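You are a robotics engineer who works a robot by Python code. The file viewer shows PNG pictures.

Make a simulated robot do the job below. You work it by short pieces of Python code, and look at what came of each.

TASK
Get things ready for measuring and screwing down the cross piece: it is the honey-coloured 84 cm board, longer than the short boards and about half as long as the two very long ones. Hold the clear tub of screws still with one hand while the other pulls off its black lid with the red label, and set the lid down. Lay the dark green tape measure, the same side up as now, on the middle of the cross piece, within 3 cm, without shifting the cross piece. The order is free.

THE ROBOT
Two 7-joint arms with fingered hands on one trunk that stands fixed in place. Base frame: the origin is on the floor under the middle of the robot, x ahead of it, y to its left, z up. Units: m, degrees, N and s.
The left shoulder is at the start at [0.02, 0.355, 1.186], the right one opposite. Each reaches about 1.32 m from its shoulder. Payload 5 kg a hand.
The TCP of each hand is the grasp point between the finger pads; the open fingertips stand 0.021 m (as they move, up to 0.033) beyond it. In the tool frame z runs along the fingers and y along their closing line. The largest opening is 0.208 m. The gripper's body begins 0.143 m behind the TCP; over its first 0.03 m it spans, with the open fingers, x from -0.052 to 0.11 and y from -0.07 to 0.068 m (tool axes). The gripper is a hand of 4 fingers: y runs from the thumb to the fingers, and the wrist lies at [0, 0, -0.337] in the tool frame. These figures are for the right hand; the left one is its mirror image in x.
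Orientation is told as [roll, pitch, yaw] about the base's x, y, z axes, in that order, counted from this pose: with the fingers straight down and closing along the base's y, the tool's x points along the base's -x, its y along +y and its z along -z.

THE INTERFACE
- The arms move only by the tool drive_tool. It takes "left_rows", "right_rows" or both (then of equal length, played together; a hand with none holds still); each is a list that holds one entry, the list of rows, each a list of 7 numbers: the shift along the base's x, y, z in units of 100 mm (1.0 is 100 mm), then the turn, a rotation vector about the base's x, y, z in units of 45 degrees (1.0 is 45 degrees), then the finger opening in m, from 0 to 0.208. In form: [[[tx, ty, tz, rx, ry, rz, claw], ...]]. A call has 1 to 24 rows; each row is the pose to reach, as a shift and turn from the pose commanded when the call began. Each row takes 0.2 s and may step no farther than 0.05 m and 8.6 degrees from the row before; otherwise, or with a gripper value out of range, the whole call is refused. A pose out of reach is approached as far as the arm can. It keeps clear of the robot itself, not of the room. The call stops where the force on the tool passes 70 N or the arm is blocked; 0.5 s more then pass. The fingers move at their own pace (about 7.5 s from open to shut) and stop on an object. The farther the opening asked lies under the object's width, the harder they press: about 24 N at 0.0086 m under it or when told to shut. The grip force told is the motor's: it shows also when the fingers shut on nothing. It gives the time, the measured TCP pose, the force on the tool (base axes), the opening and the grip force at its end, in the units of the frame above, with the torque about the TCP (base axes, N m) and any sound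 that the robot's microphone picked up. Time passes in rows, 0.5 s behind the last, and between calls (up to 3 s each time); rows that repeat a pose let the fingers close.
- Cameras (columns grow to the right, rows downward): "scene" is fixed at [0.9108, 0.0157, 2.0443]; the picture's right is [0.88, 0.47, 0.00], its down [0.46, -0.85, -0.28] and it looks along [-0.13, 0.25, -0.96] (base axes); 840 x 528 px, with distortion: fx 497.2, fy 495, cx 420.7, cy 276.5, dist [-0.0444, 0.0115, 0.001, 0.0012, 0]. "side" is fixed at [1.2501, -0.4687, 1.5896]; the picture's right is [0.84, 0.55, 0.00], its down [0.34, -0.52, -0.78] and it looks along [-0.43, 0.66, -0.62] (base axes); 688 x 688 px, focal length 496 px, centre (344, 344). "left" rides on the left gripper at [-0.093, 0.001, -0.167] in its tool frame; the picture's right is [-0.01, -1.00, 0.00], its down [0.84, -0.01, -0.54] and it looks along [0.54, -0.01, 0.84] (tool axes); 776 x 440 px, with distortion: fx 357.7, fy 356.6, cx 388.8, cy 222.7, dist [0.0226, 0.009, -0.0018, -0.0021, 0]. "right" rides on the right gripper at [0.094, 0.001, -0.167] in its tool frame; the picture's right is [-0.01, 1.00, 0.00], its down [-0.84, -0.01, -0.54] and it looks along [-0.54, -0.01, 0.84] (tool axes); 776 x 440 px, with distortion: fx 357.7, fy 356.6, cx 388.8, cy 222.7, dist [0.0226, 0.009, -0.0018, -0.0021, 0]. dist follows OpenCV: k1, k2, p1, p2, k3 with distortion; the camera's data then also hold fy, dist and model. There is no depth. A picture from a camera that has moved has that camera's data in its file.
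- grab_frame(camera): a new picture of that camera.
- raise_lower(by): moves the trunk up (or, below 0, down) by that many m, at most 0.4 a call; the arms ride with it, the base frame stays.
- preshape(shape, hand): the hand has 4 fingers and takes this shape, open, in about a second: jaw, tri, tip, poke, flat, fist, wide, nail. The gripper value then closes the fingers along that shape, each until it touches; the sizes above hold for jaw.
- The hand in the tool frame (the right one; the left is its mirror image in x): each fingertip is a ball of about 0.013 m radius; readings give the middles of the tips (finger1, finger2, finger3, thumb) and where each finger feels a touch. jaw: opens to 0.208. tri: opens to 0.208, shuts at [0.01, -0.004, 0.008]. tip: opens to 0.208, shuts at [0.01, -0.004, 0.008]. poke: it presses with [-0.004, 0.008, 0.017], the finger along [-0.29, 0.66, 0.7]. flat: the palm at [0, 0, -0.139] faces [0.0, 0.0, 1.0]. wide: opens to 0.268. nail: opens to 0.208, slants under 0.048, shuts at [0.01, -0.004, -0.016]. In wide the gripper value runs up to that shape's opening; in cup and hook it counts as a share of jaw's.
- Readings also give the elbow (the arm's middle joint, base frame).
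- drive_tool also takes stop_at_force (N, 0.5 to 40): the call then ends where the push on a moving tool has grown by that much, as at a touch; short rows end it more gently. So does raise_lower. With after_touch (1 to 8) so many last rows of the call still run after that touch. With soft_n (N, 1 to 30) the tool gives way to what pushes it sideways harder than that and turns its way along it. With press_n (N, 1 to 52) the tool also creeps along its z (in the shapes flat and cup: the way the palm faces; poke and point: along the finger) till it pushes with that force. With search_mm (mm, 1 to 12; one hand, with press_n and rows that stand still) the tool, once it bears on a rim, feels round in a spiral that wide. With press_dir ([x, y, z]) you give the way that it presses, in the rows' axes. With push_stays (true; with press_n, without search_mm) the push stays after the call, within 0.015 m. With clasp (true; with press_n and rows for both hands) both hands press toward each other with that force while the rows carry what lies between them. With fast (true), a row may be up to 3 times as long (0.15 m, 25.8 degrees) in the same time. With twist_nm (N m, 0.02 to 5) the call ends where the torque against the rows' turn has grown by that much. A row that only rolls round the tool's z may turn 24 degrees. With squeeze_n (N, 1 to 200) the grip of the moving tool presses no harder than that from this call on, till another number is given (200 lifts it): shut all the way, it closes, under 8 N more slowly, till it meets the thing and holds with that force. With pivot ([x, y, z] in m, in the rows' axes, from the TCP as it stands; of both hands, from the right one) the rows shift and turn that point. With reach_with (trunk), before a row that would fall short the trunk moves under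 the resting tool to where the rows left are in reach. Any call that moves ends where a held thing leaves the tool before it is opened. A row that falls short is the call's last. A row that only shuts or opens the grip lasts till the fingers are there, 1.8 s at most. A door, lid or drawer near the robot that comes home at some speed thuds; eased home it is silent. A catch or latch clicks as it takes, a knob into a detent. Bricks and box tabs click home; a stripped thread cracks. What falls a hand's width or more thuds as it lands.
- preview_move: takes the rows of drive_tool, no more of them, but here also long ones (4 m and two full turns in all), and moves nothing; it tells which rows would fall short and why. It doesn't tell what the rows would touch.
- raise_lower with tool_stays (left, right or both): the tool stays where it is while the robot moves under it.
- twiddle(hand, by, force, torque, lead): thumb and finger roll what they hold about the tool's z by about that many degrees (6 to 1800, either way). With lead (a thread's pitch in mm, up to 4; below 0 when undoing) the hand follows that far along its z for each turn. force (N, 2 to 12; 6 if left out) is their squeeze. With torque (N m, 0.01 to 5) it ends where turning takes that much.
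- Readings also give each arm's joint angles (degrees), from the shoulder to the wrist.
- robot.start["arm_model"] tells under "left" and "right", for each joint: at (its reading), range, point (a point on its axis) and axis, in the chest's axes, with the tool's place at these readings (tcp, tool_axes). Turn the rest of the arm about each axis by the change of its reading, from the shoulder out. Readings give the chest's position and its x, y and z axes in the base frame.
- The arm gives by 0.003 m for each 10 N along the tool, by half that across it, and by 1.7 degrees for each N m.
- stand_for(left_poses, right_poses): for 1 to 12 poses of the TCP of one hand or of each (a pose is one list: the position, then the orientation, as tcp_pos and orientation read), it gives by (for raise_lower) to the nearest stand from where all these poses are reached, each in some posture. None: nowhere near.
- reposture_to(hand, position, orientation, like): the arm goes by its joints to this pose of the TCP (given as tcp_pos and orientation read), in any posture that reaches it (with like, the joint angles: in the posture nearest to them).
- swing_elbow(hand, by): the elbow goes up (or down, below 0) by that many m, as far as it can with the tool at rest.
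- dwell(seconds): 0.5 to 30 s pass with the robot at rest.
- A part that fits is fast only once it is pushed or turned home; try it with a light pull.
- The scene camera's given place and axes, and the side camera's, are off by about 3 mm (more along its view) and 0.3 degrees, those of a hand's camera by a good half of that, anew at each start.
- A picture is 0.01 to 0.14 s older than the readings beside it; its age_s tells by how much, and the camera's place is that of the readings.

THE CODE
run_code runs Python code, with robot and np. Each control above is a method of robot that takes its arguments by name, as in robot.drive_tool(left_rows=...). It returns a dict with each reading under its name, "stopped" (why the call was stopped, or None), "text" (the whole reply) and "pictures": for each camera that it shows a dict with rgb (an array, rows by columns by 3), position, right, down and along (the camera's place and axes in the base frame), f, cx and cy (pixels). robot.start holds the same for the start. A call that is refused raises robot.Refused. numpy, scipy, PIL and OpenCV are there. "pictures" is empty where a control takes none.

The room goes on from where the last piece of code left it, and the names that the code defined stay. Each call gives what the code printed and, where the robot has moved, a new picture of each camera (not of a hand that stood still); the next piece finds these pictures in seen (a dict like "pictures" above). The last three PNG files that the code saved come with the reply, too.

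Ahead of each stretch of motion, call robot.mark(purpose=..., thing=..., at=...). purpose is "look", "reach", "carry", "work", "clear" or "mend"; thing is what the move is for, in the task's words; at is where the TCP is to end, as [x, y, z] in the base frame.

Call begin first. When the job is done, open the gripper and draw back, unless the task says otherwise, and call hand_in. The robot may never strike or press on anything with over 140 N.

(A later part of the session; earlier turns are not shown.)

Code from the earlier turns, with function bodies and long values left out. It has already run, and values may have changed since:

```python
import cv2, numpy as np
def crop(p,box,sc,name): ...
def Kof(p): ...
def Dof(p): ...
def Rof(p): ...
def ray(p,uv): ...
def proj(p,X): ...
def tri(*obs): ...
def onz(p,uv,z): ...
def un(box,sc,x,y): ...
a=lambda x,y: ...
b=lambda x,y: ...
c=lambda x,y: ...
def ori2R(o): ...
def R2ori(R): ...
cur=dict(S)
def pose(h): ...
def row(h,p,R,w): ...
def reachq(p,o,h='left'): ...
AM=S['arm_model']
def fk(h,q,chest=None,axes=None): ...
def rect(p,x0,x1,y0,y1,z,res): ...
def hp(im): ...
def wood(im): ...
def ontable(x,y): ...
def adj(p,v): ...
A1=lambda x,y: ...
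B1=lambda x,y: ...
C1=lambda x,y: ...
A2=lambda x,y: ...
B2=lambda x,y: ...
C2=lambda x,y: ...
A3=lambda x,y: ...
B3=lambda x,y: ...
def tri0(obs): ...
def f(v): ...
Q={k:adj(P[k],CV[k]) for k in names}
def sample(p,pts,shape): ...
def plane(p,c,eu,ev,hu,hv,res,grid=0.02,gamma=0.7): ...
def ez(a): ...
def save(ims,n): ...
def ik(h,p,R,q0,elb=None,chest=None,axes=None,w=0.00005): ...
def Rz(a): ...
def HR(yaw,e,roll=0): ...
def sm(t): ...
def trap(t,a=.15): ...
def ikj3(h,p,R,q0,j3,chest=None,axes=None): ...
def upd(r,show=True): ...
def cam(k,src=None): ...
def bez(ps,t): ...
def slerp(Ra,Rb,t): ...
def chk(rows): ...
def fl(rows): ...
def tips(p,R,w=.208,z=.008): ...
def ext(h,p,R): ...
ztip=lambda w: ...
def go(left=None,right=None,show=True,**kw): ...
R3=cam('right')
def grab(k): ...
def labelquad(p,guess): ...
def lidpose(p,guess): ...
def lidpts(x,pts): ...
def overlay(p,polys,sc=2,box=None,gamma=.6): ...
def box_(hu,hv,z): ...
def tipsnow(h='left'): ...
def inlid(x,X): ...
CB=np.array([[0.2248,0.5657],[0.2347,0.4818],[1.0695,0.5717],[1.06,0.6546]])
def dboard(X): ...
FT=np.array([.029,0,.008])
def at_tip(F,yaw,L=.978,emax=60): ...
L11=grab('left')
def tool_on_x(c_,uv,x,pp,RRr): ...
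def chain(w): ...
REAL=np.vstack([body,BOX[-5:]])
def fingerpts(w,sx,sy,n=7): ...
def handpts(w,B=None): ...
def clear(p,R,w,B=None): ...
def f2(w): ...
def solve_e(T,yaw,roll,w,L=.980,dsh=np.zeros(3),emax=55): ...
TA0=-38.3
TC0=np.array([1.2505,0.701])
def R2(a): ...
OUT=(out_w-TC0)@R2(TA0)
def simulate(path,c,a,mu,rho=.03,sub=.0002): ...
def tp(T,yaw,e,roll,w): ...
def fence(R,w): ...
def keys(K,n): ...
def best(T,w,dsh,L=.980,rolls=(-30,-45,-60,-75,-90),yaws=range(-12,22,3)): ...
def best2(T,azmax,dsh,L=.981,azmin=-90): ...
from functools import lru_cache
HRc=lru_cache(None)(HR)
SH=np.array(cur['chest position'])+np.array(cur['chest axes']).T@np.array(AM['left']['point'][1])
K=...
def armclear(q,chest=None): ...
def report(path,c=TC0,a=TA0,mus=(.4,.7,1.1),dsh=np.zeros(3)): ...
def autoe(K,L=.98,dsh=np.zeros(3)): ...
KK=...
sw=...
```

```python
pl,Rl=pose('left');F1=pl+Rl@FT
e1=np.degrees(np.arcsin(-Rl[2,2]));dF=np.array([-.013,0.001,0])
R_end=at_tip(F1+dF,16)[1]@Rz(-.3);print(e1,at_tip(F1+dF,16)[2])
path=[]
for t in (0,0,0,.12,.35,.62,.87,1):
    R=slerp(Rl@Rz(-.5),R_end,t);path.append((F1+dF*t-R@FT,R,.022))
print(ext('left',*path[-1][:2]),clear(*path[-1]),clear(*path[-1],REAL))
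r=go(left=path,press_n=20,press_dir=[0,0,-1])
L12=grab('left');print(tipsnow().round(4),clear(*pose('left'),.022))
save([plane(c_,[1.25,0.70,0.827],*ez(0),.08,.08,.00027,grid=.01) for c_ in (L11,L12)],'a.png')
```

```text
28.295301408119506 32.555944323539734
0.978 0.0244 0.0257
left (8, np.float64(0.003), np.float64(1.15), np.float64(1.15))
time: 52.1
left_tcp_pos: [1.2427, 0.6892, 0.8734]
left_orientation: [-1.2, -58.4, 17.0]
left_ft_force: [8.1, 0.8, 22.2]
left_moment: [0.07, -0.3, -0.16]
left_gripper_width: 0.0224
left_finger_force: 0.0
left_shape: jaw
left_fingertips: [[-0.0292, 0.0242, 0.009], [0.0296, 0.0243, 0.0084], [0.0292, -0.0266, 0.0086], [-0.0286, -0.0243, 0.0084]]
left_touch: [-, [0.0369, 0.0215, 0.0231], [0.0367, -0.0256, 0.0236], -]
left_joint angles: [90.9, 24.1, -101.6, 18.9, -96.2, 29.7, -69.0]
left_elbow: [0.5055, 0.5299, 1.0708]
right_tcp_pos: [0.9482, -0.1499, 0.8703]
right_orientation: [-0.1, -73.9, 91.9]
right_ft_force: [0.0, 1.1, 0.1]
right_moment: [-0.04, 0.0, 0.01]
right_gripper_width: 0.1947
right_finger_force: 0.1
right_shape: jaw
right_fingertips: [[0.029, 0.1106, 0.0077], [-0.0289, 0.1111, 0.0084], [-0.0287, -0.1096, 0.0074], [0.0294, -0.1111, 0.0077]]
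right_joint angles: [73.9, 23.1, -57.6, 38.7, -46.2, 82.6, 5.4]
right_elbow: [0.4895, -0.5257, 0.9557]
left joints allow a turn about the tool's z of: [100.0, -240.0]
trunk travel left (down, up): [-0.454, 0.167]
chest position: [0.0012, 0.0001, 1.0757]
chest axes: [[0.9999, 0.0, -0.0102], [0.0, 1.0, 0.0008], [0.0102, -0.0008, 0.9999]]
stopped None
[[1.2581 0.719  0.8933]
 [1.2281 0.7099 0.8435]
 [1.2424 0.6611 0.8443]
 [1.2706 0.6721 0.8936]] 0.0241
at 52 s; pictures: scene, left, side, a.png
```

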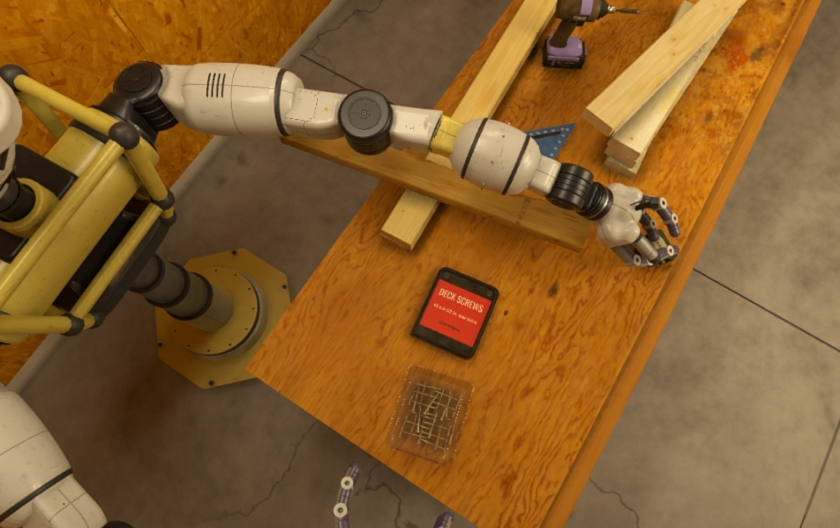

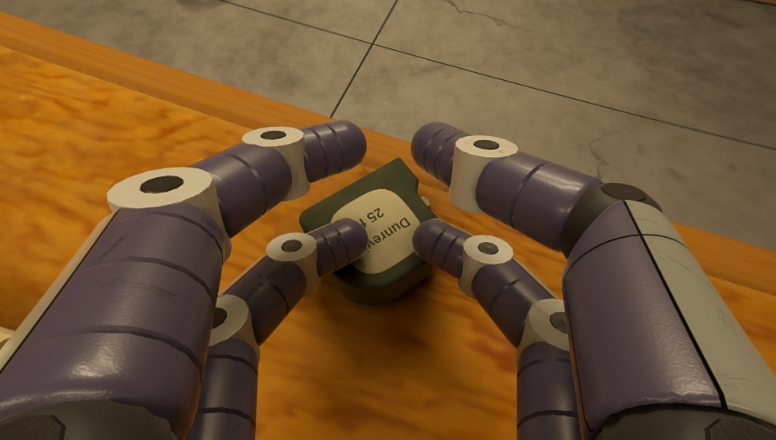

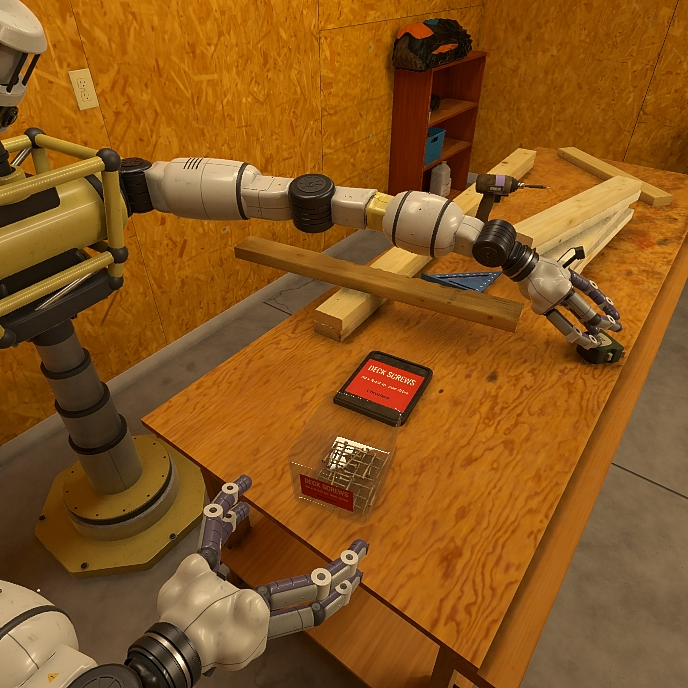

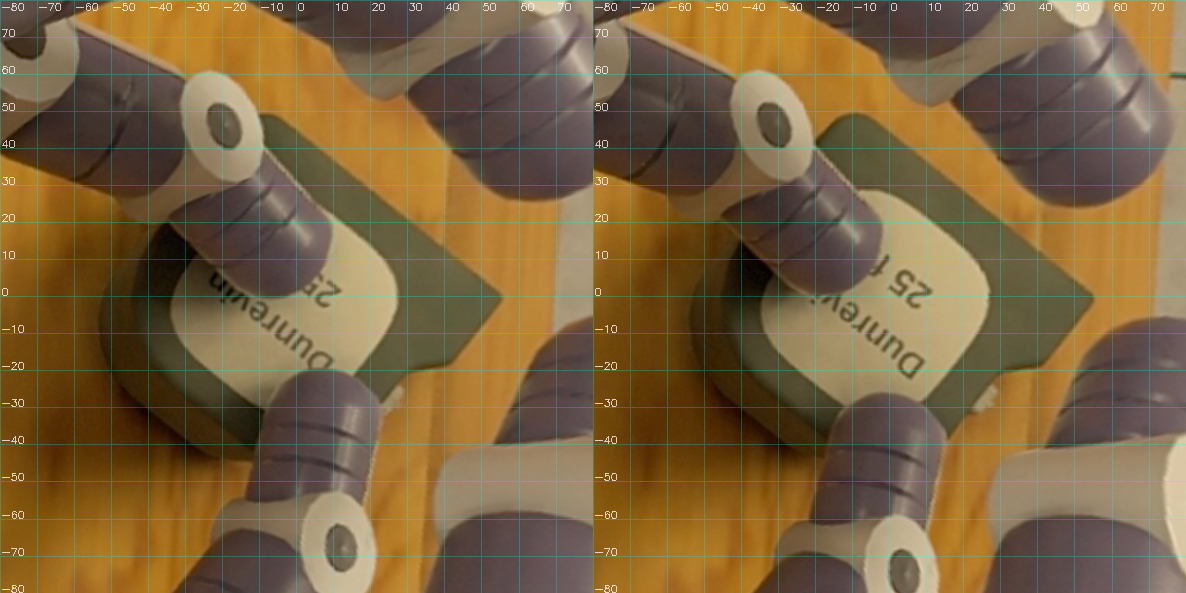

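```python
REAL0=REAL.copy()
for by,dx in ((0,0),(-.05,.0035),(-.07,.005),(-.09,.0075),(-.11,.0105)):
    dsh=np.array([dx+.0027,0,by])
    for yaw,roll in ((8,0),(8,-3),(12,0),(4,0)):
        o=[]
        for L in (.979,.9815):
            F=np.array([1.2515,.7035,.820])
            for e in np.arange(40,10,-.1):
                R=HR(yaw,e,roll);p=F-R@np.array([.029,0,.0085])
                if ext('left',p-dsh,R)<=L: break
            ch=np.array(cur['chest position'])+dsh;q,_,el=ikj3('left',p,R,np.array([90,24,-103,22,-90,30,-60.]),-103,ch)
            o.append((round(float(e),1),clear(p,R,.1,REAL),clear(p,R,.1),armclear(q,ch),float(q[3])))
        print(by,yaw,roll,o)
print(clear(*pose('left'),.022,REAL),armclear(np.array(cur['left_joint angles'])))
R12=grab('right');SD12=cam('side');SC12=cam('scene')
bp=[np.c_[CB,np.full(4,.8925)],np.c_[CB,np.full(4,.8545)]]
save([overlay(SD12,[(bp[0],(0,255,0))],6,(470,240,650,380),1)],'a.png')
save([overlay(SC12,[(bp[0],(0,255,0))],6,(530,150,710,290),1)],'b.png')
save([overlay(R3,[(bp[0],(0,255,0)),(bp[1],(0,255,255))],4,(200,60,520,170),.8)[::-1,::-1]],'c.png')
```

```text
0 8 0 [(23.6, -0.0036, -0.0095, 0.036, 19.0), (24.6, -0.0025, -0.006, 0.039, 15.2)]
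0 8 -3 [(23.5, -0.0031, -0.0084, 0.036, 19.0), (24.5, -0.0019, -0.0054, 0.039, 15.2)]
0 12 0 [(24.7, -0.0041, -0.0054, 0.041, 19.2), (25.7, -0.003, -0.0033, 0.044, 15.2)]
0 4 0 [(21.4, -0.0094, -0.0176, 0.029, 19.0), (22.6, -0.0072, -0.0132, 0.032, 15.0)]
-0.05 8 0 [(26.0, -0.0002, -0.0044, 0.04, 19.1), (26.9, 0.0008, -0.002, 0.042, 14.8)]
-0.05 8 -3 [(25.9, -0.0014, -0.0038, 0.04, 19.2), (26.8, 0.0013, -0.001, 0.042, 14.9)]
-0.05 12 0 [(26.9, -0.0015, -0.0018, 0.044, 19.2), (27.7, 0.0013, 0.0007, 0.046, 15.4)]
-0.05 4 0 [(24.3, -0.0031, -0.01, 0.035, 19.2), (25.3, -0.0002, -0.0076, 0.037, 14.8)]
-0.07 8 0 [(26.6, -0.0002, -0.0031, 0.039, 19.1), (27.4, 0.0025, -0.0003, 0.04, 15.1)]
-0.07 8 -3 [(26.5, 0.0003, -0.002, 0.038, 19.2), (27.3, 0.0031, 0.0008, 0.04, 15.2)]
-0.07 12 0 [(27.5, 0.0006, 0.0001, 0.042, 19.0), (28.2, 0.003, 0.0025, 0.043, 15.4)]
-0.07 4 0 [(25.0, -0.0011, -0.0086, 0.034, 19.2), (25.9, 0.0015, -0.0055, 0.036, 15.1)]
-0.09 8 0 [(27.3, 0.0021, -0.0006, 0.029, 19.1), (28.1, 0.0049, 0.0021, 0.028, 14.8)]
-0.09 8 -3 [(27.2, 0.0027, 0.0004, 0.029, 19.2), (28.0, 0.0054, 0.0032, 0.028, 15.0)]
-0.09 12 0 [(28.1, 0.0026, 0.0021, 0.03, 19.2), (28.8, 0.0051, 0.0046, 0.029, 15.5)]
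-0.09 4 0 [(25.8, 0.0012, -0.0058, 0.026, 19.2), (26.6, 0.0036, -0.0031, 0.026, 15.4)]
-0.11 8 0 [(28.0, 0.0045, 0.0018, 0.014, 19.0), (28.7, 0.0069, 0.0042, 0.015, 15.0)]
-0.11 8 -3 [(27.9, 0.0051, 0.0028, 0.014, 19.1), (28.6, 0.0076, 0.0052, 0.015, 15.2)]
-0.11 12 0 [(28.7, 0.0048, 0.0042, 0.016, 19.3), (29.4, 0.0073, 0.0067, 0.016, 15.4)]
-0.11 4 0 [(26.6, 0.0036, -0.0031, 0.012, 19.1), (27.4, 0.0061, -0.0003, 0.013, 14.8)]
0.0254 0.091
at 52 s; pictures: a.png, b.png, c.png
```

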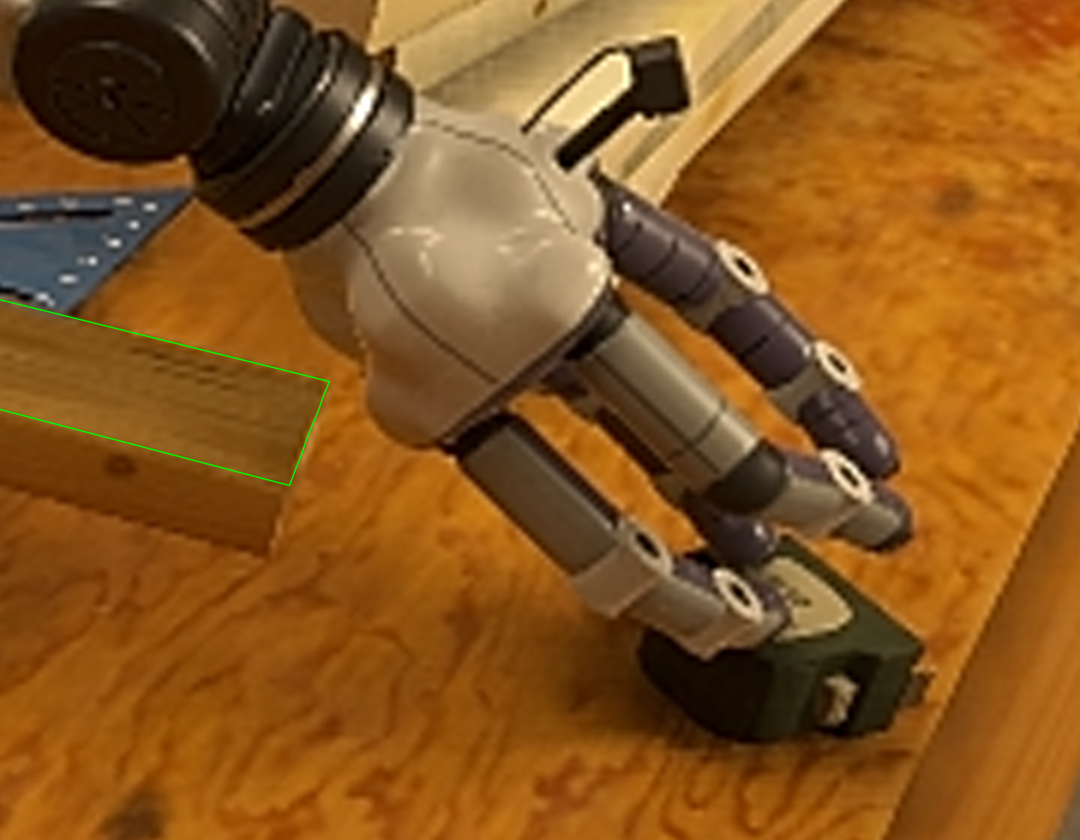

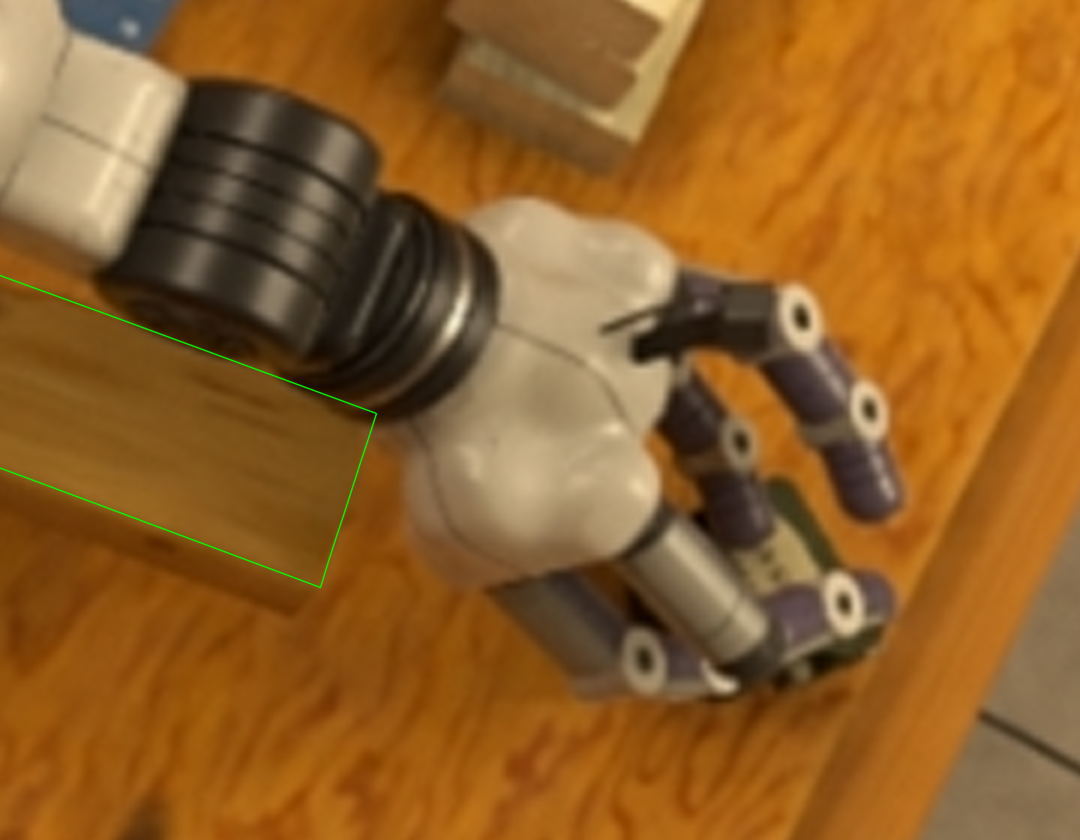

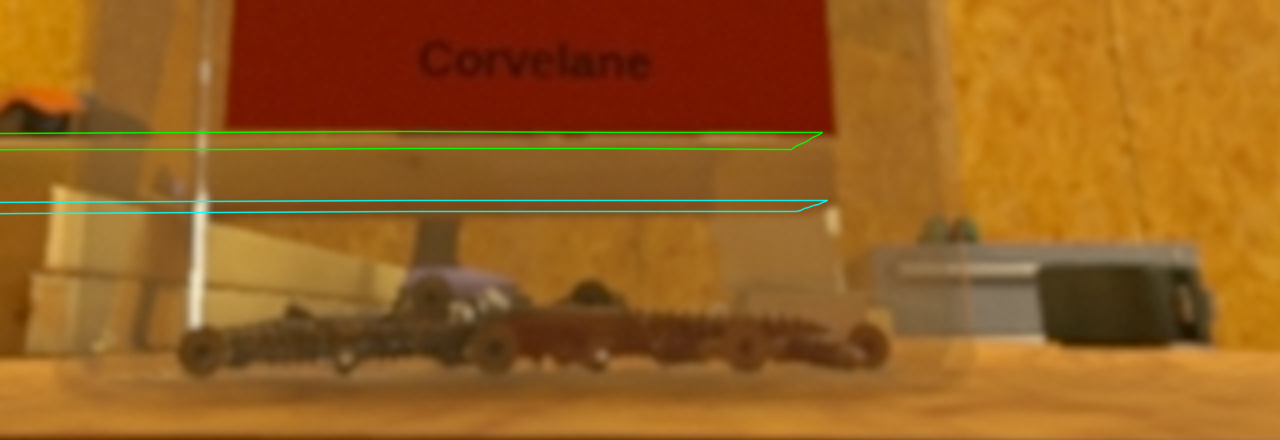

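```python
DSH=np.array([.0077,0,-.07])
KK=[(1.252,.770,.819,3,30,-85,.208),(1.248,.761,.819,1,30,-85,.208),(1.222,.724,.819,-3,30,-85,.208),(1.228,.728,.819,-3,30,-85,.208),(1.267,.726,.819,1,30,-85,.208),(1.266,.69,.819,2,30,-85,.208),(1.264,.65,.818,3,30,-85,.208),(1.262,.60,.815,4,30,-80,.208),(1.259,.55,.81,5,20,-65,.2),(1.254,.49,.806,8,22,-45,.18)]
sw=keys(autoe(KK,.9805,DSH),[1,2,1,1,2,2,2,2,2]);report(sw,mus=(.4,1.),dsh=DSH)
for dc,rho in (((.004,0),.03),((-.004,0),.03),((0,0),.038),((0,0),.024)):
    lg=simulate(sw,TC0+dc,TA0,.9,rho);print(dc,rho,[(*lg[i][0].round(3).tolist(),round(lg[i][1])) for i in (2,4,8,-1)])
```

```text
[4.0, 5.0, 15.2, 13.0, 3.5, 10.2, 15.5, 20.2, 20.0, 22.0]
[1.252 0.77  0.819] 0.9803 0.0742 0.0699 0.025 [ 17.  15.  13. -98.] (3, 12) 
[1.248 0.761 0.819] 0.9802 0.071 0.0684 0.028 [ 17.   9.  16. -93.] (1, 13) [(1.25, 0.699, -37), (1.25, 0.699, -37)]
[1.235 0.742 0.819] 0.9785 0.0606 0.0575 0.041 [ 20. -14.  18. -71.] (0, 18) [(1.25, 0.684, -22), (1.25, 0.684, -22)]
[1.222 0.724 0.819] 0.9799 0.0515 0.0456 0.047 [ 18. -28.  23. -58.] (-2, 23) [(1.25, 0.674, -4), (1.25, 0.674, -4)]
[1.228 0.728 0.819] 0.9799 0.0535 0.0489 0.044 [ 18. -21.  22. -64.] (-2, 21) [(1.25, 0.674, -4), (1.25, 0.674, -4)]
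[1.267 0.726 0.819] 0.9801 0.0423 0.033 0.023 [  18.   18.   13. -101.] (1, 11) [(1.25, 0.674, -4), (1.25, 0.674, -4)]
[1.266 0.708 0.819] 0.979 0.0309 0.0149 0.034 [ 19.  -5.  11. -79.] (2, 15) [(1.254, 0.66, 5), (1.256, 0.66, 5)]
[1.266 0.69  0.819] 0.98 0.028 0.0053 0.04 [ 18. -28.  12. -56.] (2, 18) [(1.253, 0.642, 5), (1.256, 0.642, 5)]
[1.265 0.67  0.818] 0.9795 0.0314 0.0142 0.045 [ 18. -46.  13. -38.] (3, 21) [(1.253, 0.622, 5), (1.255, 0.622, 5)]
[1.264 0.65  0.818] 0.9803 0.0382 0.0223 0.048 [ 17. -56.  16. -27.] (3, 23) [(1.252, 0.602, 5), (1.254, 0.602, 5)]
[1.263 0.625 0.816] 0.9793 0.0417 0.027 0.052 [ 18. -69.  18. -17.] (4, 26) [(1.252, 0.577, 6), (1.254, 0.577, 6)]
[1.262 0.6   0.815] 0.9802 0.0452 0.035 0.056 [ 17. -75.  21. -13.] (5, 28) [(1.252, 0.551, 7), (1.254, 0.552, 8)]
[1.26  0.575 0.812] 0.9694 0.0444 0.0345 0.056 [ 28. -98.  21.   4.] (6, 26) [(1.252, 0.526, 10), (1.254, 0.526, 10)]
[1.259 0.55  0.81 ] 0.9601 0.049 0.0426 0.057 [  34. -113.   22.   12.] (7, 24) [(1.251, 0.501, 12), (1.253, 0.501, 12)]
[1.256 0.52  0.808] 0.9543 0.0668 0.062 0.058 [  36. -122.   26.   13.] (6, 20) [(1.25, 0.471, 13), (1.251, 0.471, 13)]
[1.254 0.49  0.806] 0.9514 0.0959 0.0909 0.06 [  38. -128.   30.   10.] (4, 18) [(1.247, 0.441, 13), (1.249, 0.441, 13)]
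(0.004, 0) 0.03 [(1.254, 0.674, -4), (1.254, 0.674, -4), (1.258, 0.602, 6), (1.252, 0.442, 13)]
(-0.004, 0) 0.03 [(1.246, 0.674, -4), (1.246, 0.674, -4), (1.25, 0.602, 5), (1.246, 0.441, 13)]
(0, 0) 0.038 [(1.246, 0.671, -10), (1.247, 0.671, -10), (1.254, 0.602, 6), (1.249, 0.441, 13)]
(0, 0) 0.024 [(1.252, 0.677, 0), (1.253, 0.676, 0), (1.254, 0.602, 5), (1.249, 0.441, 13)]
at 52 s; pictures: none, as the robot has not moved
```

```python
D2=lambda x,y:un((440,130),4,x,y)
s1=tri((Q['scene'],A2(1140,62)),(Q['side'],D2(260,393)));s2=tri((Q['scene'],A2(1238,133)),(Q['side'],D2(372,433)));print(s1,s2)
zt=0.778+5*.038
for nm,z,uv in (('top',zt,[(260,393),(372,433),(808,207),(715,182)]),('4',zt-.038,[(275,450),(383,472),(803,245)]),('3',zt-.076,[(385,519),(502,555),(757,300)]),('2',zt-.114,[(372,567),(492,605)]),('1',zt-.152,[(378,627),(500,662),(776,320)])):
    print(nm,[onz(Q['side'],D2(*u),z).round(3).tolist() for u in uv])
p,R,w=sw[0];print('cam',p+R@[-.1,0,-.167],'palm',p+R@[0,0,-.18],'wrist',p+R@[0,0,-.337])
```

```text
(array([0.9157, 0.8884, 0.9679]), [[-0.8, 0.1], [0.7, -0.1]]) (array([1.0012, 0.8673, 0.9683]), [[-0.5, 0.0], [0.5, -0.1]])
top [[0.914, 0.886, 0.968], [1.0, 0.867, 0.968], [1.187, 1.5, 0.968], [1.109, 1.521, 0.968]]
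4 [[0.934, 0.883, 0.93], [1.01, 0.892, 0.93], [1.194, 1.518, 0.93]]
3 [[1.018, 0.899, 0.892], [1.102, 0.891, 0.892], [1.176, 1.471, 0.892]]
2 [[1.018, 0.896, 0.854], [1.106, 0.889, 0.854]]
1 [[1.036, 0.881, 0.816], [1.123, 0.882, 0.816], [1.192, 1.641, 0.816]]
cam [1.08037608 0.87947983 0.95869394] palm [1.07203207 0.77928636 0.95090643] wrist [0.91562915 0.77108963 0.9618582 ]
at 52 s; pictures: none, as the robot has not moved
```

```python
def dbox(X,a_,b_,ztop):
    a_,b_=np.array(a_),np.array(b_);u=(b_-a_)/np.linalg.norm(b_-a_);d=X[:,:2]-(a_+b_)/2
    l=np.stack([np.abs(d@u)-np.linalg.norm(b_-a_)/2,np.abs(d@[-u[1],u[0]])-.047,X[:,2]-ztop],1)
    return np.linalg.norm(np.clip(l,0,None),axis=1)+np.minimum(l.max(1),0)
def cstack(p,R,w):
    h=handpts(w);X=p+h[:,:3]@R.T
    return round(float(min((dbox(X,*s)-h[:,3]).min() for s in (((.957,.876),(1.148,1.51),.968),((.972,.885),(1.15,1.52),.93),((1.06,.89),(1.132,1.475),.892),((1.08,.88),(1.148,1.64),.816)))),3)
def ctape(p,R,w,c=TC0,a=TA0):
    h=handpts(w);X=p+h[:,:3]@R.T;l=(X[:,:2]-c)@R2(a)
    d=np.array([-cv2.pointPolygonTest((OUT*1000).astype(np.float32),(float(x*1000),float(y*1000)),True) for x,y in l])/1000
    return round(float((np.hypot(np.clip(d,0,None),np.clip(X[:,2]-.828,0,None))-h[:,3]).min()),4)
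pl,Rl=pose('left');T_=pl+Rl@f2(.022)
pe,Re,_=tp((1.238,.764,.914),6,10,-85,.208)
path=[]
for i in range(1,25):
    t=trap(i/24,.2);u=sm(max(0,(i-3)/21))
    path.append((bez([pl,pl+[-.006,0,.07],pe+[-.005,-.01,-.02],pe],t),HR(16+(6-16)*u,31.6+(10-31.6)*u,-85*u),.022 if i<3 else .208))
q=np.array(cur['left_joint angles'])
for i,(p,R,w) in enumerate(path):
    wa=min(.208,.022+.008*max(0,i-2));q,_,el=ikj3('left',p,R,q,-102)
    if i%2: print(p.round(3),ext('left',p,R),q.round(),clear(p,R,wa),cstack(p,R,wa),ctape(p,R,wa),armclear(q))
print([cstack(*x) for x in sw[:6]])
go(left=path,preview=True)
```

```text
[1.242 0.689 0.878] 0.9792 [  91.   24. -102.   19.  -97.   30.  -69.] 0.0281 0.139 0.0081 0.095
[1.241 0.691 0.892] 0.9781 [  92.   25. -102.   20.  -97.   31.  -68.] 0.0386 0.135 0.0214 0.105
[1.241 0.697 0.912] 0.9757 [  93.   26. -102.   23.  -98.   30.  -63.] 0.053 0.129 0.0399 0.116
[1.24  0.707 0.933] 0.973 [  94.   28. -102.   25.  -99.   29.  -55.] 0.0668 0.122 0.0558 0.118
[1.241 0.719 0.953] 0.9707 [  95.   30. -102.   27.  -99.   27.  -46.] 0.0785 0.115 0.0686 0.12
[1.242 0.733 0.972] 0.9695 [  95.   32. -102.   28.  -97.   23.  -38.] 0.0879 0.108 0.0778 0.12
[1.243 0.747 0.989] 0.9698 [  95.   33. -102.   28.  -93.   20.  -31.] 0.0928 0.097 0.0839 0.121
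[1.244 0.76  1.004] 0.9717 [  95.   34. -102.   26.  -84.   16.  -28.] 0.0964 0.086 0.0879 0.12
[1.246 0.771 1.017] 0.9748 [  95.   33. -102.   24.  -70.   14.  -32.] 0.1015 0.071 0.0905 0.119
[1.247 0.78  1.026] 0.9781 [  94.   33. -102.   20.  -52.   13.  -41.] 0.107 0.062 0.0916 0.117
[1.248 0.783 1.031] 0.9798 [  94.   32. -102.   18.  -40.   13.  -47.] 0.1094 0.057 0.0889 0.116
[1.249 0.784 1.033] 0.9802 [  93.   32. -102.   17.  -36.   13.  -49.] 0.11 0.055 0.0827 0.115
[0.032, 0.032, 0.04, 0.05, 0.046, 0.056]
left (24, np.float64(0.0117), np.float64(6.05), np.float64(6.05))
every row is in reach
left fingertips at the last pose, as now bent (base frame): [[1.248, 0.816, 0.996], [1.252, 0.758, 0.991], [1.261, 0.754, 1.041], [1.256, 0.812, 1.043]]
at 52 s; pictures: scene, side
```

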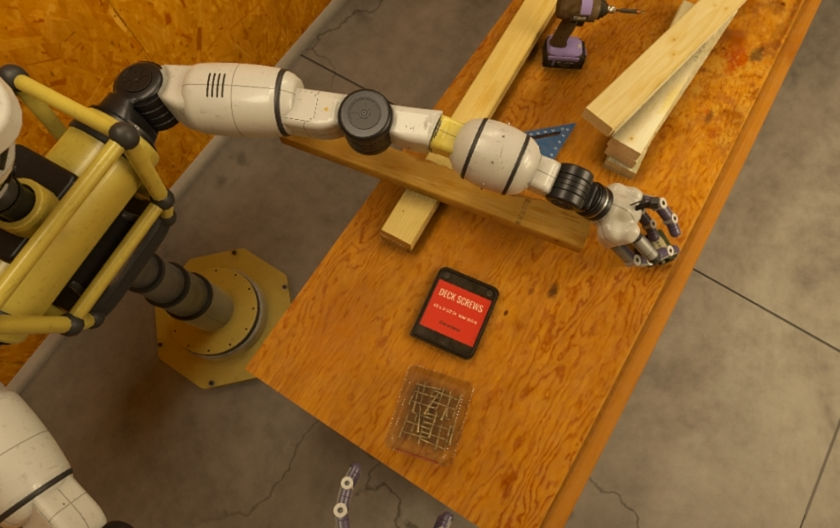

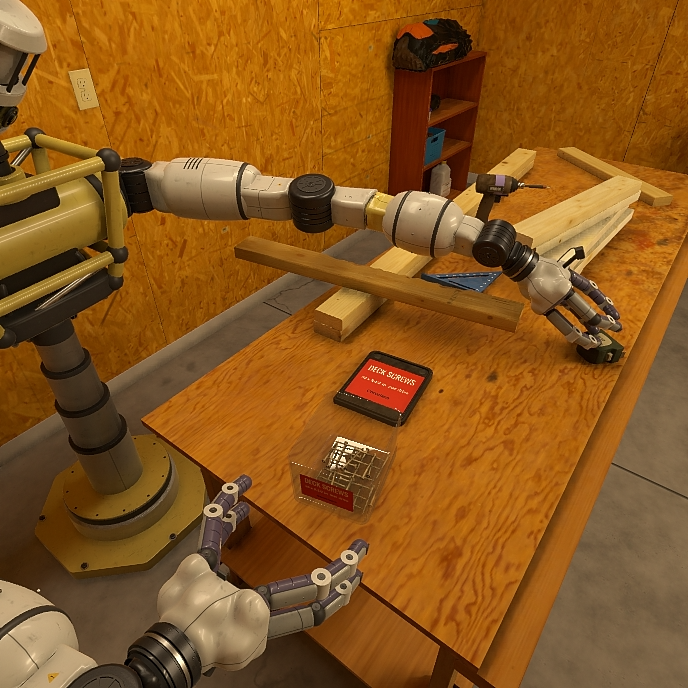

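```python
path=[(p+np.array([-.003,0,.003])*min(1,(i+1)/8),R,w) for i,(p,R,w) in enumerate(path)]
robot.mark(purpose='mend',thing='get a finger behind the tape measure, as sliding it from the top failed',at=[float(x) for x in sw[0][0]])
r=go(left=path)
print(tipsnow().round(4),ext('left',*pose('left')))
```

```text
left (24, np.float64(0.0119), np.float64(6.05), np.float64(6.05))
time: 57.6
left_tcp_pos: [1.2431, 0.7849, 1.0213]
left_orientation: [-79.6, -4.6, 93.6]
left_ft_force: [0.2, -0.3, 0.8]
left_moment: [-0.01, 0.0, 0.01]
left_gripper_width: 0.2077
left_finger_force: 0.0
left_shape: jaw
left_fingertips: [[-0.0286, 0.1174, 0.0076], [0.029, 0.1171, 0.0086], [0.0292, -0.1174, 0.0083], [-0.0289, -0.1163, 0.0093]]
left_joint angles: [87.7, 34.5, -72.9, 22.0, -72.6, 16.5, -37.8]
left_elbow: [0.4608, 0.6139, 1.0627]
right_tcp_pos: [0.9484, -0.1488, 0.8706]
right_orientation: [0.2, -73.9, 91.7]
right_ft_force: [-1.0, 0.1, -0.7]
right_moment: [-0.01, 0.02, 0.0]
right_gripper_width: 0.1947
right_finger_force: 0.0
right_shape: jaw
right_fingertips: [[0.029, 0.1106, 0.0077], [-0.0289, 0.1111, 0.0084], [-0.0287, -0.1096, 0.0074], [0.0294, -0.1111, 0.0077]]
right_joint angles: [73.9, 23.1, -57.6, 38.7, -46.2, 82.7, 5.4]
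right_elbow: [0.4895, -0.5257, 0.9557]
left joints allow a turn about the tool's z of: [140.0, -260.0]
trunk travel left (down, up): [-0.454, 0.167]
chest position: [0.0028, 0.0001, 1.0751]
chest axes: [[0.9999, 0.0, -0.0116], [0.0, 1.0, 0.0], [0.0116, 0.0, 0.9999]]
left err [-0.0027  0.001  -0.0144] [-0.35  0.34 -1.5 ]
stopped None
[[1.227  0.8218 0.9071]
 [1.2317 0.7646 0.9026]
 [1.2748 0.7486 1.1326]
 [1.2719 0.8065 1.136 ]] 0.9772
at 58 s; pictures: scene, left, side
```

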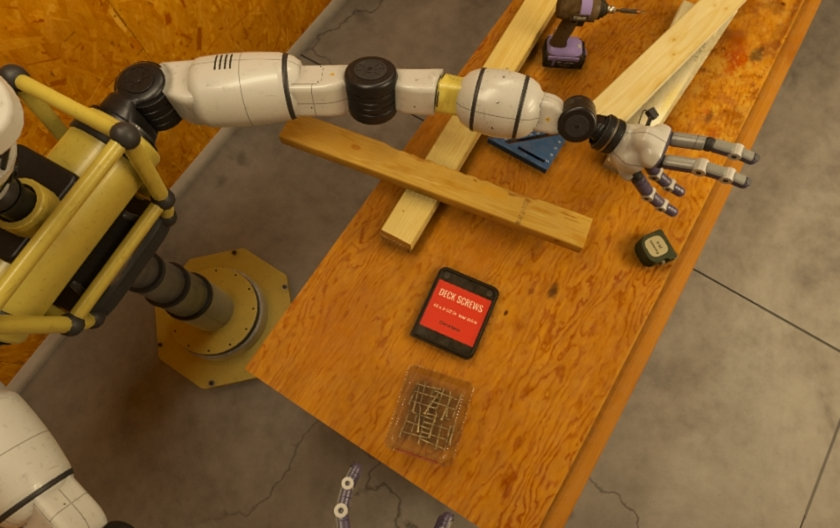

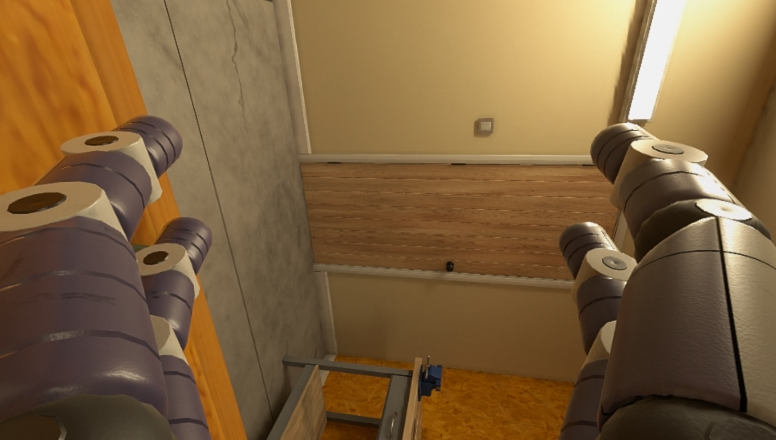

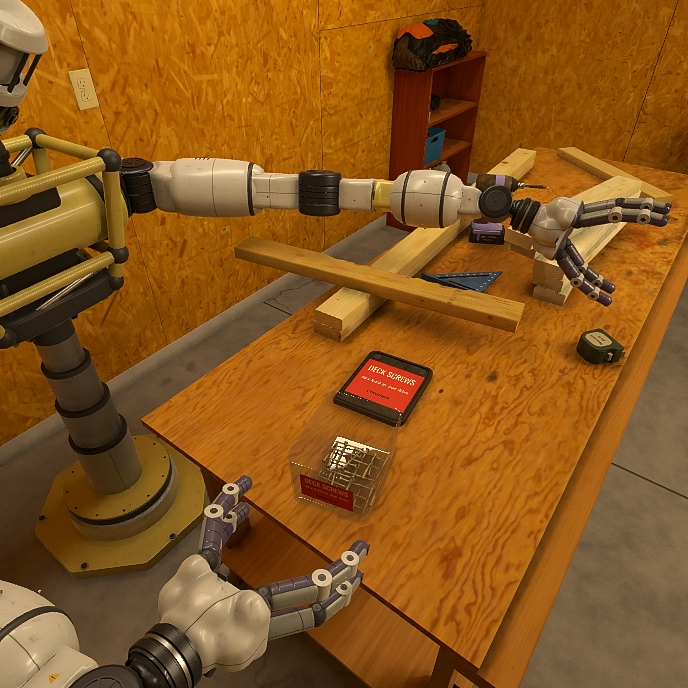

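```python
def follow(path,dsh=np.zeros(3),j3=None):
    q=np.array(cur['left_joint angles'],float);ch=np.array(cur['chest position'])+dsh;o=[]
    if j3 is not None: q[4]+=q[2]-j3;q[2]=j3
    for p,R,w in path:
        q0=q.copy();q0[3]=max(q0[3],22);q1=ikj3('left',p,R,q0,q[2],ch)[0]
        q=ikj3('left',p,R,q1,max(-145,q[2]+.55*(q1[4]-q[4])),ch)[0];o.append((q.copy(),armclear(q,ch)))
    return o
def report(path,c=TC0,a=TA0,mus=(.4,1.),dsh=np.zeros(3),j3=None):
    logs=[simulate(path,c,a,mu) for mu in mus];fo=follow(path,dsh,j3)
    for i,(p,R,w) in enumerate(path):
        print((p+R@f2(w)).round(3),ext('left',p-dsh,R),clear(p,R,w,REAL),clear(p,R,w),'st',cstack(p,R,w),'arm',fo[i][1],fo[i][0][2:6].round(),fence(R,w),[(*lg[i-1][0].round(3).tolist(),round(lg[i-1][1])) for lg in logs] if i else '')
for by,dx in ((-.05,.004),(-.06,.005)):
    DSH=np.array([dx,0,by]);print(by,armclear(np.array(cur['left_joint angles']),np.array(cur['chest position'])+DSH))
    KK=[(1.250,.770,.819,9,30,-85,.208),(1.246,.761,.819,8,30,-85,.208),(1.221,.724,.819,1,30,-85,.208),(1.227,.728,.819,1,30,-85,.208),(1.263,.728,.819,5,30,-85,.208),(1.263,.69,.819,6,30,-85,.208),(1.262,.65,.818,5,30,-85,.208),(1.260,.60,.815,4,30,-80,.208)]
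    sw=keys(autoe(KK,.980,DSH),[1,2,1,1,2,2,2]);report(sw,dsh=DSH)
```

```text
-0.05 0.04
[8.8, 10.8, 17.8, 15.8, 7.5, 12.8, 16.2, 20.2]
[1.25  0.77  0.819] 0.9799 0.0624 0.0501 st 0.051 arm 0.032 [-75.  18. -74.  10.] (9, 17) 
[1.246 0.761 0.819] 0.98 0.0585 0.0463 st 0.055 arm 0.036 [-76.  18. -75.  13.] (8, 19) [(1.251, 0.698, -36), (1.25, 0.698, -36)]
[1.234 0.742 0.819] 0.9787 0.0531 0.0428 st 0.058 arm 0.04 [-76.  19. -75.  18.] (5, 22) [(1.25, 0.684, -22), (1.25, 0.684, -22)]
[1.221 0.724 0.819] 0.9794 0.0477 0.0385 st 0.063 arm 0.045 [-75.  18. -74.  24.] (1, 26) [(1.25, 0.674, -5), (1.25, 0.674, -5)]
[1.227 0.728 0.819] 0.9795 0.0491 0.04 st 0.06 arm 0.04 [-72.  18. -72.  23.] (1, 24) [(1.25, 0.674, -5), (1.25, 0.674, -5)]
[1.263 0.728 0.819] 0.9799 0.0384 0.0221 st 0.071 arm 0.019 [-66.  18. -68.  12.] (5, 15) [(1.25, 0.674, -5), (1.25, 0.674, -5)]
[1.263 0.709 0.819] 0.9792 0.0307 0.005 st 0.088 arm 0.031 [-76.  19. -76.  12.] (6, 18) [(1.255, 0.66, 7), (1.257, 0.66, 5)]
[1.263 0.69  0.819] 0.9798 0.0318 0.0143 st 0.106 arm 0.04 [-82.  18. -81.  14.] (6, 21) [(1.256, 0.642, 9), (1.259, 0.642, 9)]
[1.262 0.67  0.818] 0.9795 0.0357 0.0198 st 0.122 arm 0.047 [-85.  18. -84.  15.] (6, 22) [(1.256, 0.622, 9), (1.259, 0.622, 9)]
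[1.262 0.65  0.818] 0.9799 0.0391 0.0246 st 0.138 arm 0.051 [-86.  18. -85.  17.] (5, 24) [(1.255, 0.602, 8), (1.258, 0.602, 9)]
[1.261 0.625 0.816] 0.9792 0.0415 0.0278 st 0.165 arm 0.056 [-89.  19. -87.  19.] (5, 26) [(1.254, 0.577, 8), (1.257, 0.577, 9)]
[1.26  0.6   0.815] 0.9797 0.0438 0.0344 st 0.193 arm 0.06 [-91.  18. -89.  22.] (5, 28) [(1.253, 0.552, 8), (1.256, 0.552, 9)]
-0.06 0.03
[9.2, 11.0, 18.0, 16.0, 8.0, 13.0, 16.5, 20.5]
[1.25  0.77  0.819] 0.98 0.0631 0.0502 st 0.051 arm 0.026 [-76.  18. -75.  11.] (9, 17) 
[1.246 0.761 0.819] 0.9796 0.0589 0.0465 st 0.055 arm 0.03 [-78.  18. -76.  13.] (8, 19) [(1.251, 0.698, -36), (1.25, 0.698, -36)]
[1.234 0.742 0.819] 0.9786 0.0536 0.043 st 0.058 arm 0.034 [-77.  20. -76.  19.] (5, 22) [(1.25, 0.684, -22), (1.25, 0.684, -22)]
[1.221 0.724 0.819] 0.9796 0.0482 0.0388 st 0.063 arm 0.039 [-75.  18. -74.  25.] (1, 26) [(1.25, 0.674, -5), (1.25, 0.674, -5)]
[1.227 0.728 0.819] 0.9795 0.0495 0.0403 st 0.06 arm 0.034 [-73.  18. -72.  23.] (1, 24) [(1.25, 0.674, -5), (1.25, 0.674, -5)]
[1.263 0.728 0.819] 0.9799 0.0395 0.022 st 0.071 arm 0.018 [-68.  18. -69.  12.] (5, 16) [(1.25, 0.674, -5), (1.25, 0.674, -5)]
[1.263 0.709 0.819] 0.9791 0.0319 0.0063 st 0.089 arm 0.028 [-77.  19. -77.  13.] (6, 18) [(1.255, 0.66, 6), (1.256, 0.66, 5)]
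[1.263 0.69  0.819] 0.9796 0.0327 0.0152 st 0.107 arm 0.037 [-83.  18. -82.  14.] (6, 21) [(1.257, 0.642, 9), (1.259, 0.642, 9)]
[1.262 0.67  0.818] 0.9794 0.0366 0.0208 st 0.122 arm 0.041 [-86.  18. -84.  16.] (6, 23) [(1.256, 0.622, 9), (1.258, 0.622, 9)]
[1.262 0.65  0.818] 0.9799 0.0399 0.0256 st 0.139 arm 0.044 [-86.  18. -85.  18.] (5, 24) [(1.255, 0.602, 8), (1.258, 0.602, 9)]
[1.261 0.625 0.816] 0.9794 0.0423 0.0287 st 0.166 arm 0.049 [-89.  18. -87.  20.] (5, 26) [(1.254, 0.577, 8), (1.257, 0.577, 9)]
[1.26  0.6   0.815] 0.98 0.0446 0.0353 st 0.194 arm 0.054 [-91.  18. -88.  22.] (5, 28) [(1.254, 0.552, 8), (1.256, 0.552, 9)]
at 58 s; pictures: none, as the robot has not moved
```

```python
robot.mark(purpose='reach',thing='dark green tape measure',at=[float(x) for x in sw[0][0]])
r=upd(robot.raise_lower(by=-0.05,tool_stays='right'))
print(tipsnow().round(4),ext('left',*pose('left')),armclear(np.array(cur['left_joint angles'])))
sw=keys(autoe(KK,.980),[1,2,1,1,2,2,2]);report(sw)
go(left=sw,preview=True)
```

```text
time: 59.1
left_tcp_pos: [1.241, 0.7839, 0.9714]
left_orientation: [-79.5, -4.7, 93.5]
left_ft_force: [-0.3, 0.2, 0.6]
left_moment: [0.01, 0.03, 0.04]
left_gripper_width: 0.2077
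left_finger_force: 0.0
left_shape: jaw
left_fingertips: [[-0.0286, 0.1174, 0.0076], [0.029, 0.1171, 0.0086], [0.0292, -0.1174, 0.0083], [-0.0289, -0.1163, 0.0093]]
left_joint angles: [87.7, 36.0, -71.1, 25.0, -79.3, 16.5, -32.3]
left_elbow: [0.4586, 0.6282, 1.0069]
right_tcp_pos: [0.9488, -0.1492, 0.8706]
right_orientation: [0.1, -73.8, 91.7]
right_ft_force: [0.0, 0.0, -0.1]
right_moment: [-0.04, 0.01, 0.0]
right_gripper_width: 0.1947
right_finger_force: 0.0
right_shape: jaw
right_fingertips: [[0.029, 0.1106, 0.0077], [-0.0289, 0.1111, 0.0084], [-0.0287, -0.1096, 0.0074], [0.0294, -0.1111, 0.0077]]
right_joint angles: [76.7, 24.6, -57.3, 42.3, -46.1, 82.2, 9.7]
right_elbow: [0.4937, -0.5399, 0.9257]
trunk travel left (down, up): [-0.404, 0.217]
chest position: [0.006, 0.0007, 1.026]
chest axes: [[0.9997, 0.0001, -0.0247], [-0.0001, 1.0, 0.0], [0.0247, 0.0, 0.9997]]
[[1.2248 0.8211 0.8573]
 [1.2293 0.7638 0.8527]
 [1.2728 0.7473 1.0825]
 [1.2701 0.8053 1.086 ]] 0.972 0.037
[8.5, 10.5, 17.8, 15.8, 7.2, 12.5, 16.0, 20.0]
[1.25  0.77  0.819] 0.9798 0.062 0.05 st 0.05 arm 0.028 [-70.  18. -79.  10.] (9, 16) 
[1.246 0.761 0.819] 0.9798 0.058 0.0461 st 0.055 arm 0.032 [-72.  18. -80.  13.] (8, 18) [(1.251, 0.698, -36), (1.25, 0.698, -36)]
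[1.234 0.742 0.819] 0.9788 0.0529 0.0426 st 0.058 arm 0.037 [-71.  19. -79.  19.] (5, 22) [(1.25, 0.684, -22), (1.25, 0.684, -22)]
[1.221 0.724 0.819] 0.9799 0.0477 0.0385 st 0.063 arm 0.042 [-70.  18. -78.  25.] (1, 26) [(1.25, 0.674, -5), (1.25, 0.674, -5)]
[1.227 0.728 0.819] 0.98 0.0491 0.04 st 0.06 arm 0.038 [-67.  18. -76.  23.] (1, 24) [(1.25, 0.674, -5), (1.25, 0.674, -5)]
[1.263 0.728 0.819] 0.9799 0.0378 0.0221 st 0.07 arm 0.011 [-61.  18. -72.  12.] (5, 15) [(1.25, 0.674, -5), (1.25, 0.674, -5)]
[1.263 0.709 0.819] 0.979 0.0299 0.0041 st 0.088 arm 0.027 [-71.  19. -81.  12.] (6, 18) [(1.255, 0.66, 7), (1.257, 0.66, 5)]
[1.263 0.69  0.819] 0.9796 0.0309 0.0134 st 0.106 arm 0.037 [-77.  18. -86.  14.] (6, 20) [(1.256, 0.642, 9), (1.259, 0.642, 9)]
[1.262 0.67  0.818] 0.9793 0.0348 0.0189 st 0.121 arm 0.044 [-80.  19. -89.  16.] (6, 22) [(1.256, 0.622, 9), (1.259, 0.622, 10)]
[1.262 0.65  0.818] 0.9796 0.0383 0.0237 st 0.138 arm 0.047 [-81.  18. -90.  18.] (5, 24) [(1.255, 0.602, 8), (1.258, 0.602, 9)]
[1.261 0.625 0.816] 0.9789 0.0407 0.0269 st 0.165 arm 0.052 [-84.  19. -93.  20.] (5, 26) [(1.254, 0.577, 8), (1.257, 0.577, 9)]
[1.26  0.6   0.815] 0.9793 0.043 0.0335 st 0.193 arm 0.057 [-86.  19. -94.  22.] (5, 28) [(1.253, 0.552, 8), (1.256, 0.552, 9)]
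left (12, np.float64(0.0374), np.float64(9.39), np.float64(9.39))
every row is in reach
left fingertips at the last pose, as now bent (base frame): [[1.261, 0.658, 0.825], [1.262, 0.601, 0.815], [1.343, 0.566, 1.032], [1.343, 0.623, 1.041]]
at 59 s; pictures: scene, left, side
```

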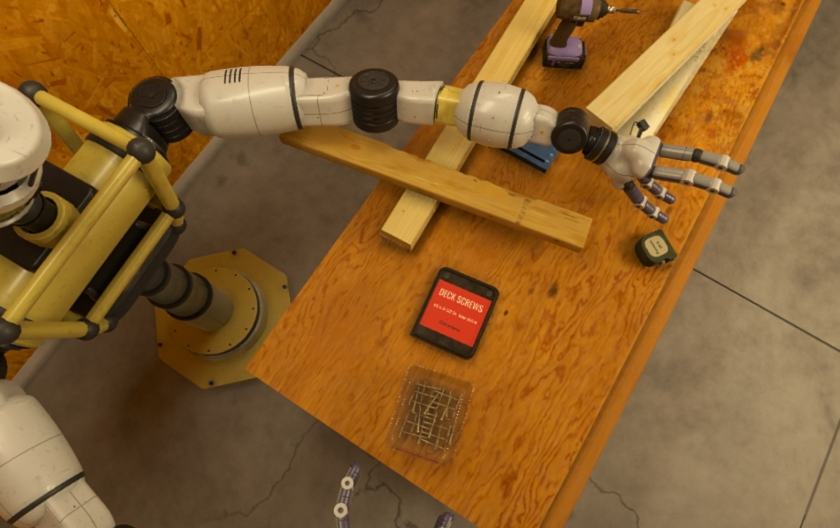

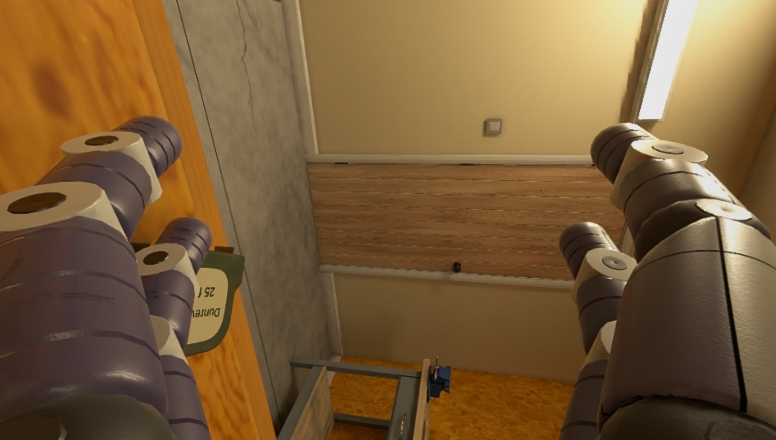

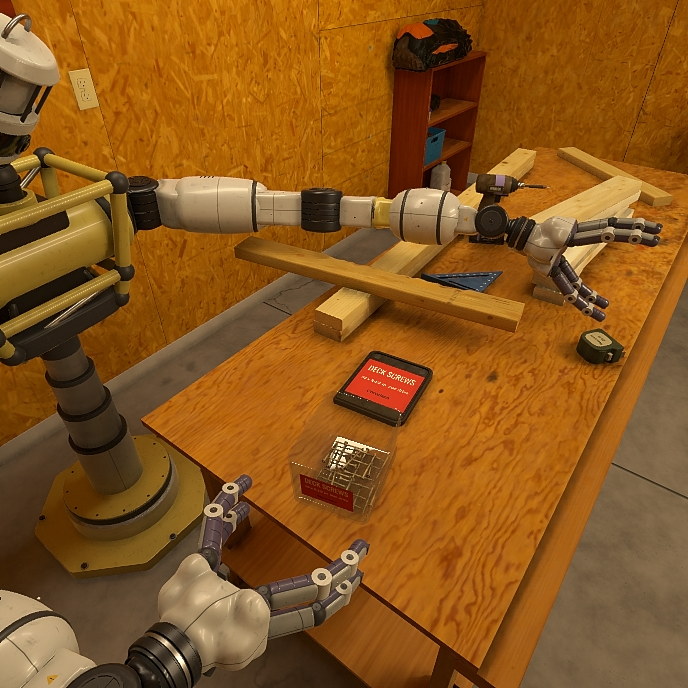

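```python
r=upd(robot.swing_elbow(hand='left',by=0.03),False);print(cur['left_joint angles'],cur['left_elbow'],r['stopped'])
pl,Rl=pose('left');pe,Re,_=sw[0]
Tn=pl+Rl@f2(.208);Te=pe+Re@f2(.208)
path=[]
for t in [sm(x) for x in np.linspace(0,1,8)[1:]]:
    R=slerp(Rl,Re,min(1,t*1.5));T=bez([Tn,Te+[-.003,.001,.025],Te],t);path.append((T-R@f2(.208),R,.208))
print([(ext('left',p,R),ctape(p,R,w)) for p,R,w in path],[f[1] for f in follow(path)])
r=go(left=path)
print(tipsnow().round(4),ext('left',*pose('left')),armclear(np.array(cur['left_joint angles'])))
SC=grab('scene');SD=grab('side')
save([plane(c_,[1.25,0.72,0.824],*ez(0),.1,.1,.00035,grid=.01) for c_ in (SC,SD)],'a.png')
```

```text
[92.9, 36.5, -94.2, 25.1, -51.7, 12.2, -40.2] [0.4595, 0.6313, 1.0304] None
[(0.9735, 0.0173), (0.9748, 0.0146), (0.9758, 0.0109), (0.9758, 0.0076), (0.9776, 0.0052), (0.9791, 0.0046), (0.9795, 0.0044)] [0.058, 0.057, 0.056, 0.056, 0.051, 0.045, 0.043]
left (7, np.float64(0.0084), np.float64(1.59), np.float64(1.59))
time: 62.6
left_tcp_pos: [1.2575, 0.7881, 0.9353]
left_orientation: [-81.5, -5.2, 98.4]
left_ft_force: [-0.5, 0.0, 0.6]
left_moment: [0.02, -0.04, -0.05]
left_gripper_width: 0.2077
left_finger_force: 0.1
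left_shape: jaw
left_fingertips: [[-0.0286, 0.1174, 0.0076], [0.029, 0.1171, 0.0086], [0.0292, -0.1174, 0.0083], [-0.0289, -0.1163, 0.0093]]
left_joint angles: [89.4, 31.8, -92.2, 18.6, -52.6, 7.0, -40.5]
left_elbow: [0.4794, 0.591, 1.0063]
right_tcp_pos: [0.9471, -0.1494, 0.8694]
right_orientation: [0.3, -73.9, 91.6]
right_ft_force: [-0.6, 0.4, -0.7]
right_moment: [0.01, 0.03, 0.01]
right_gripper_width: 0.1947
right_finger_force: 0.1
right_shape: jaw
right_fingertips: [[0.029, 0.1106, 0.0077], [-0.0289, 0.1111, 0.0084], [-0.0287, -0.1096, 0.0074], [0.0294, -0.1111, 0.0077]]
right_joint angles: [76.8, 24.6, -57.2, 42.3, -46.1, 82.2, 9.7]
right_elbow: [0.4931, -0.5403, 0.9221]
left joints allow a turn about the tool's z of: [140.0, -280.0]
trunk travel left (down, up): [-0.404, 0.217]
chest position: [0.0064, 0.0004, 1.0257]
chest axes: [[0.9997, 0.0001, -0.0252], [-0.0001, 1.0, 0.0], [0.0252, 0.0, 0.9997]]
left err [ 0.0009 -0.0019 -0.0027] [0.26 0.01 0.14]
stopped None
[[1.2421 0.8254 0.8211]
 [1.2515 0.7687 0.8161]
 [1.2886 0.7528 1.0471]
 [1.2809 0.8102 1.0511]] 0.9794 0.044
at 63 s; pictures: scene, left, side, a.png
```

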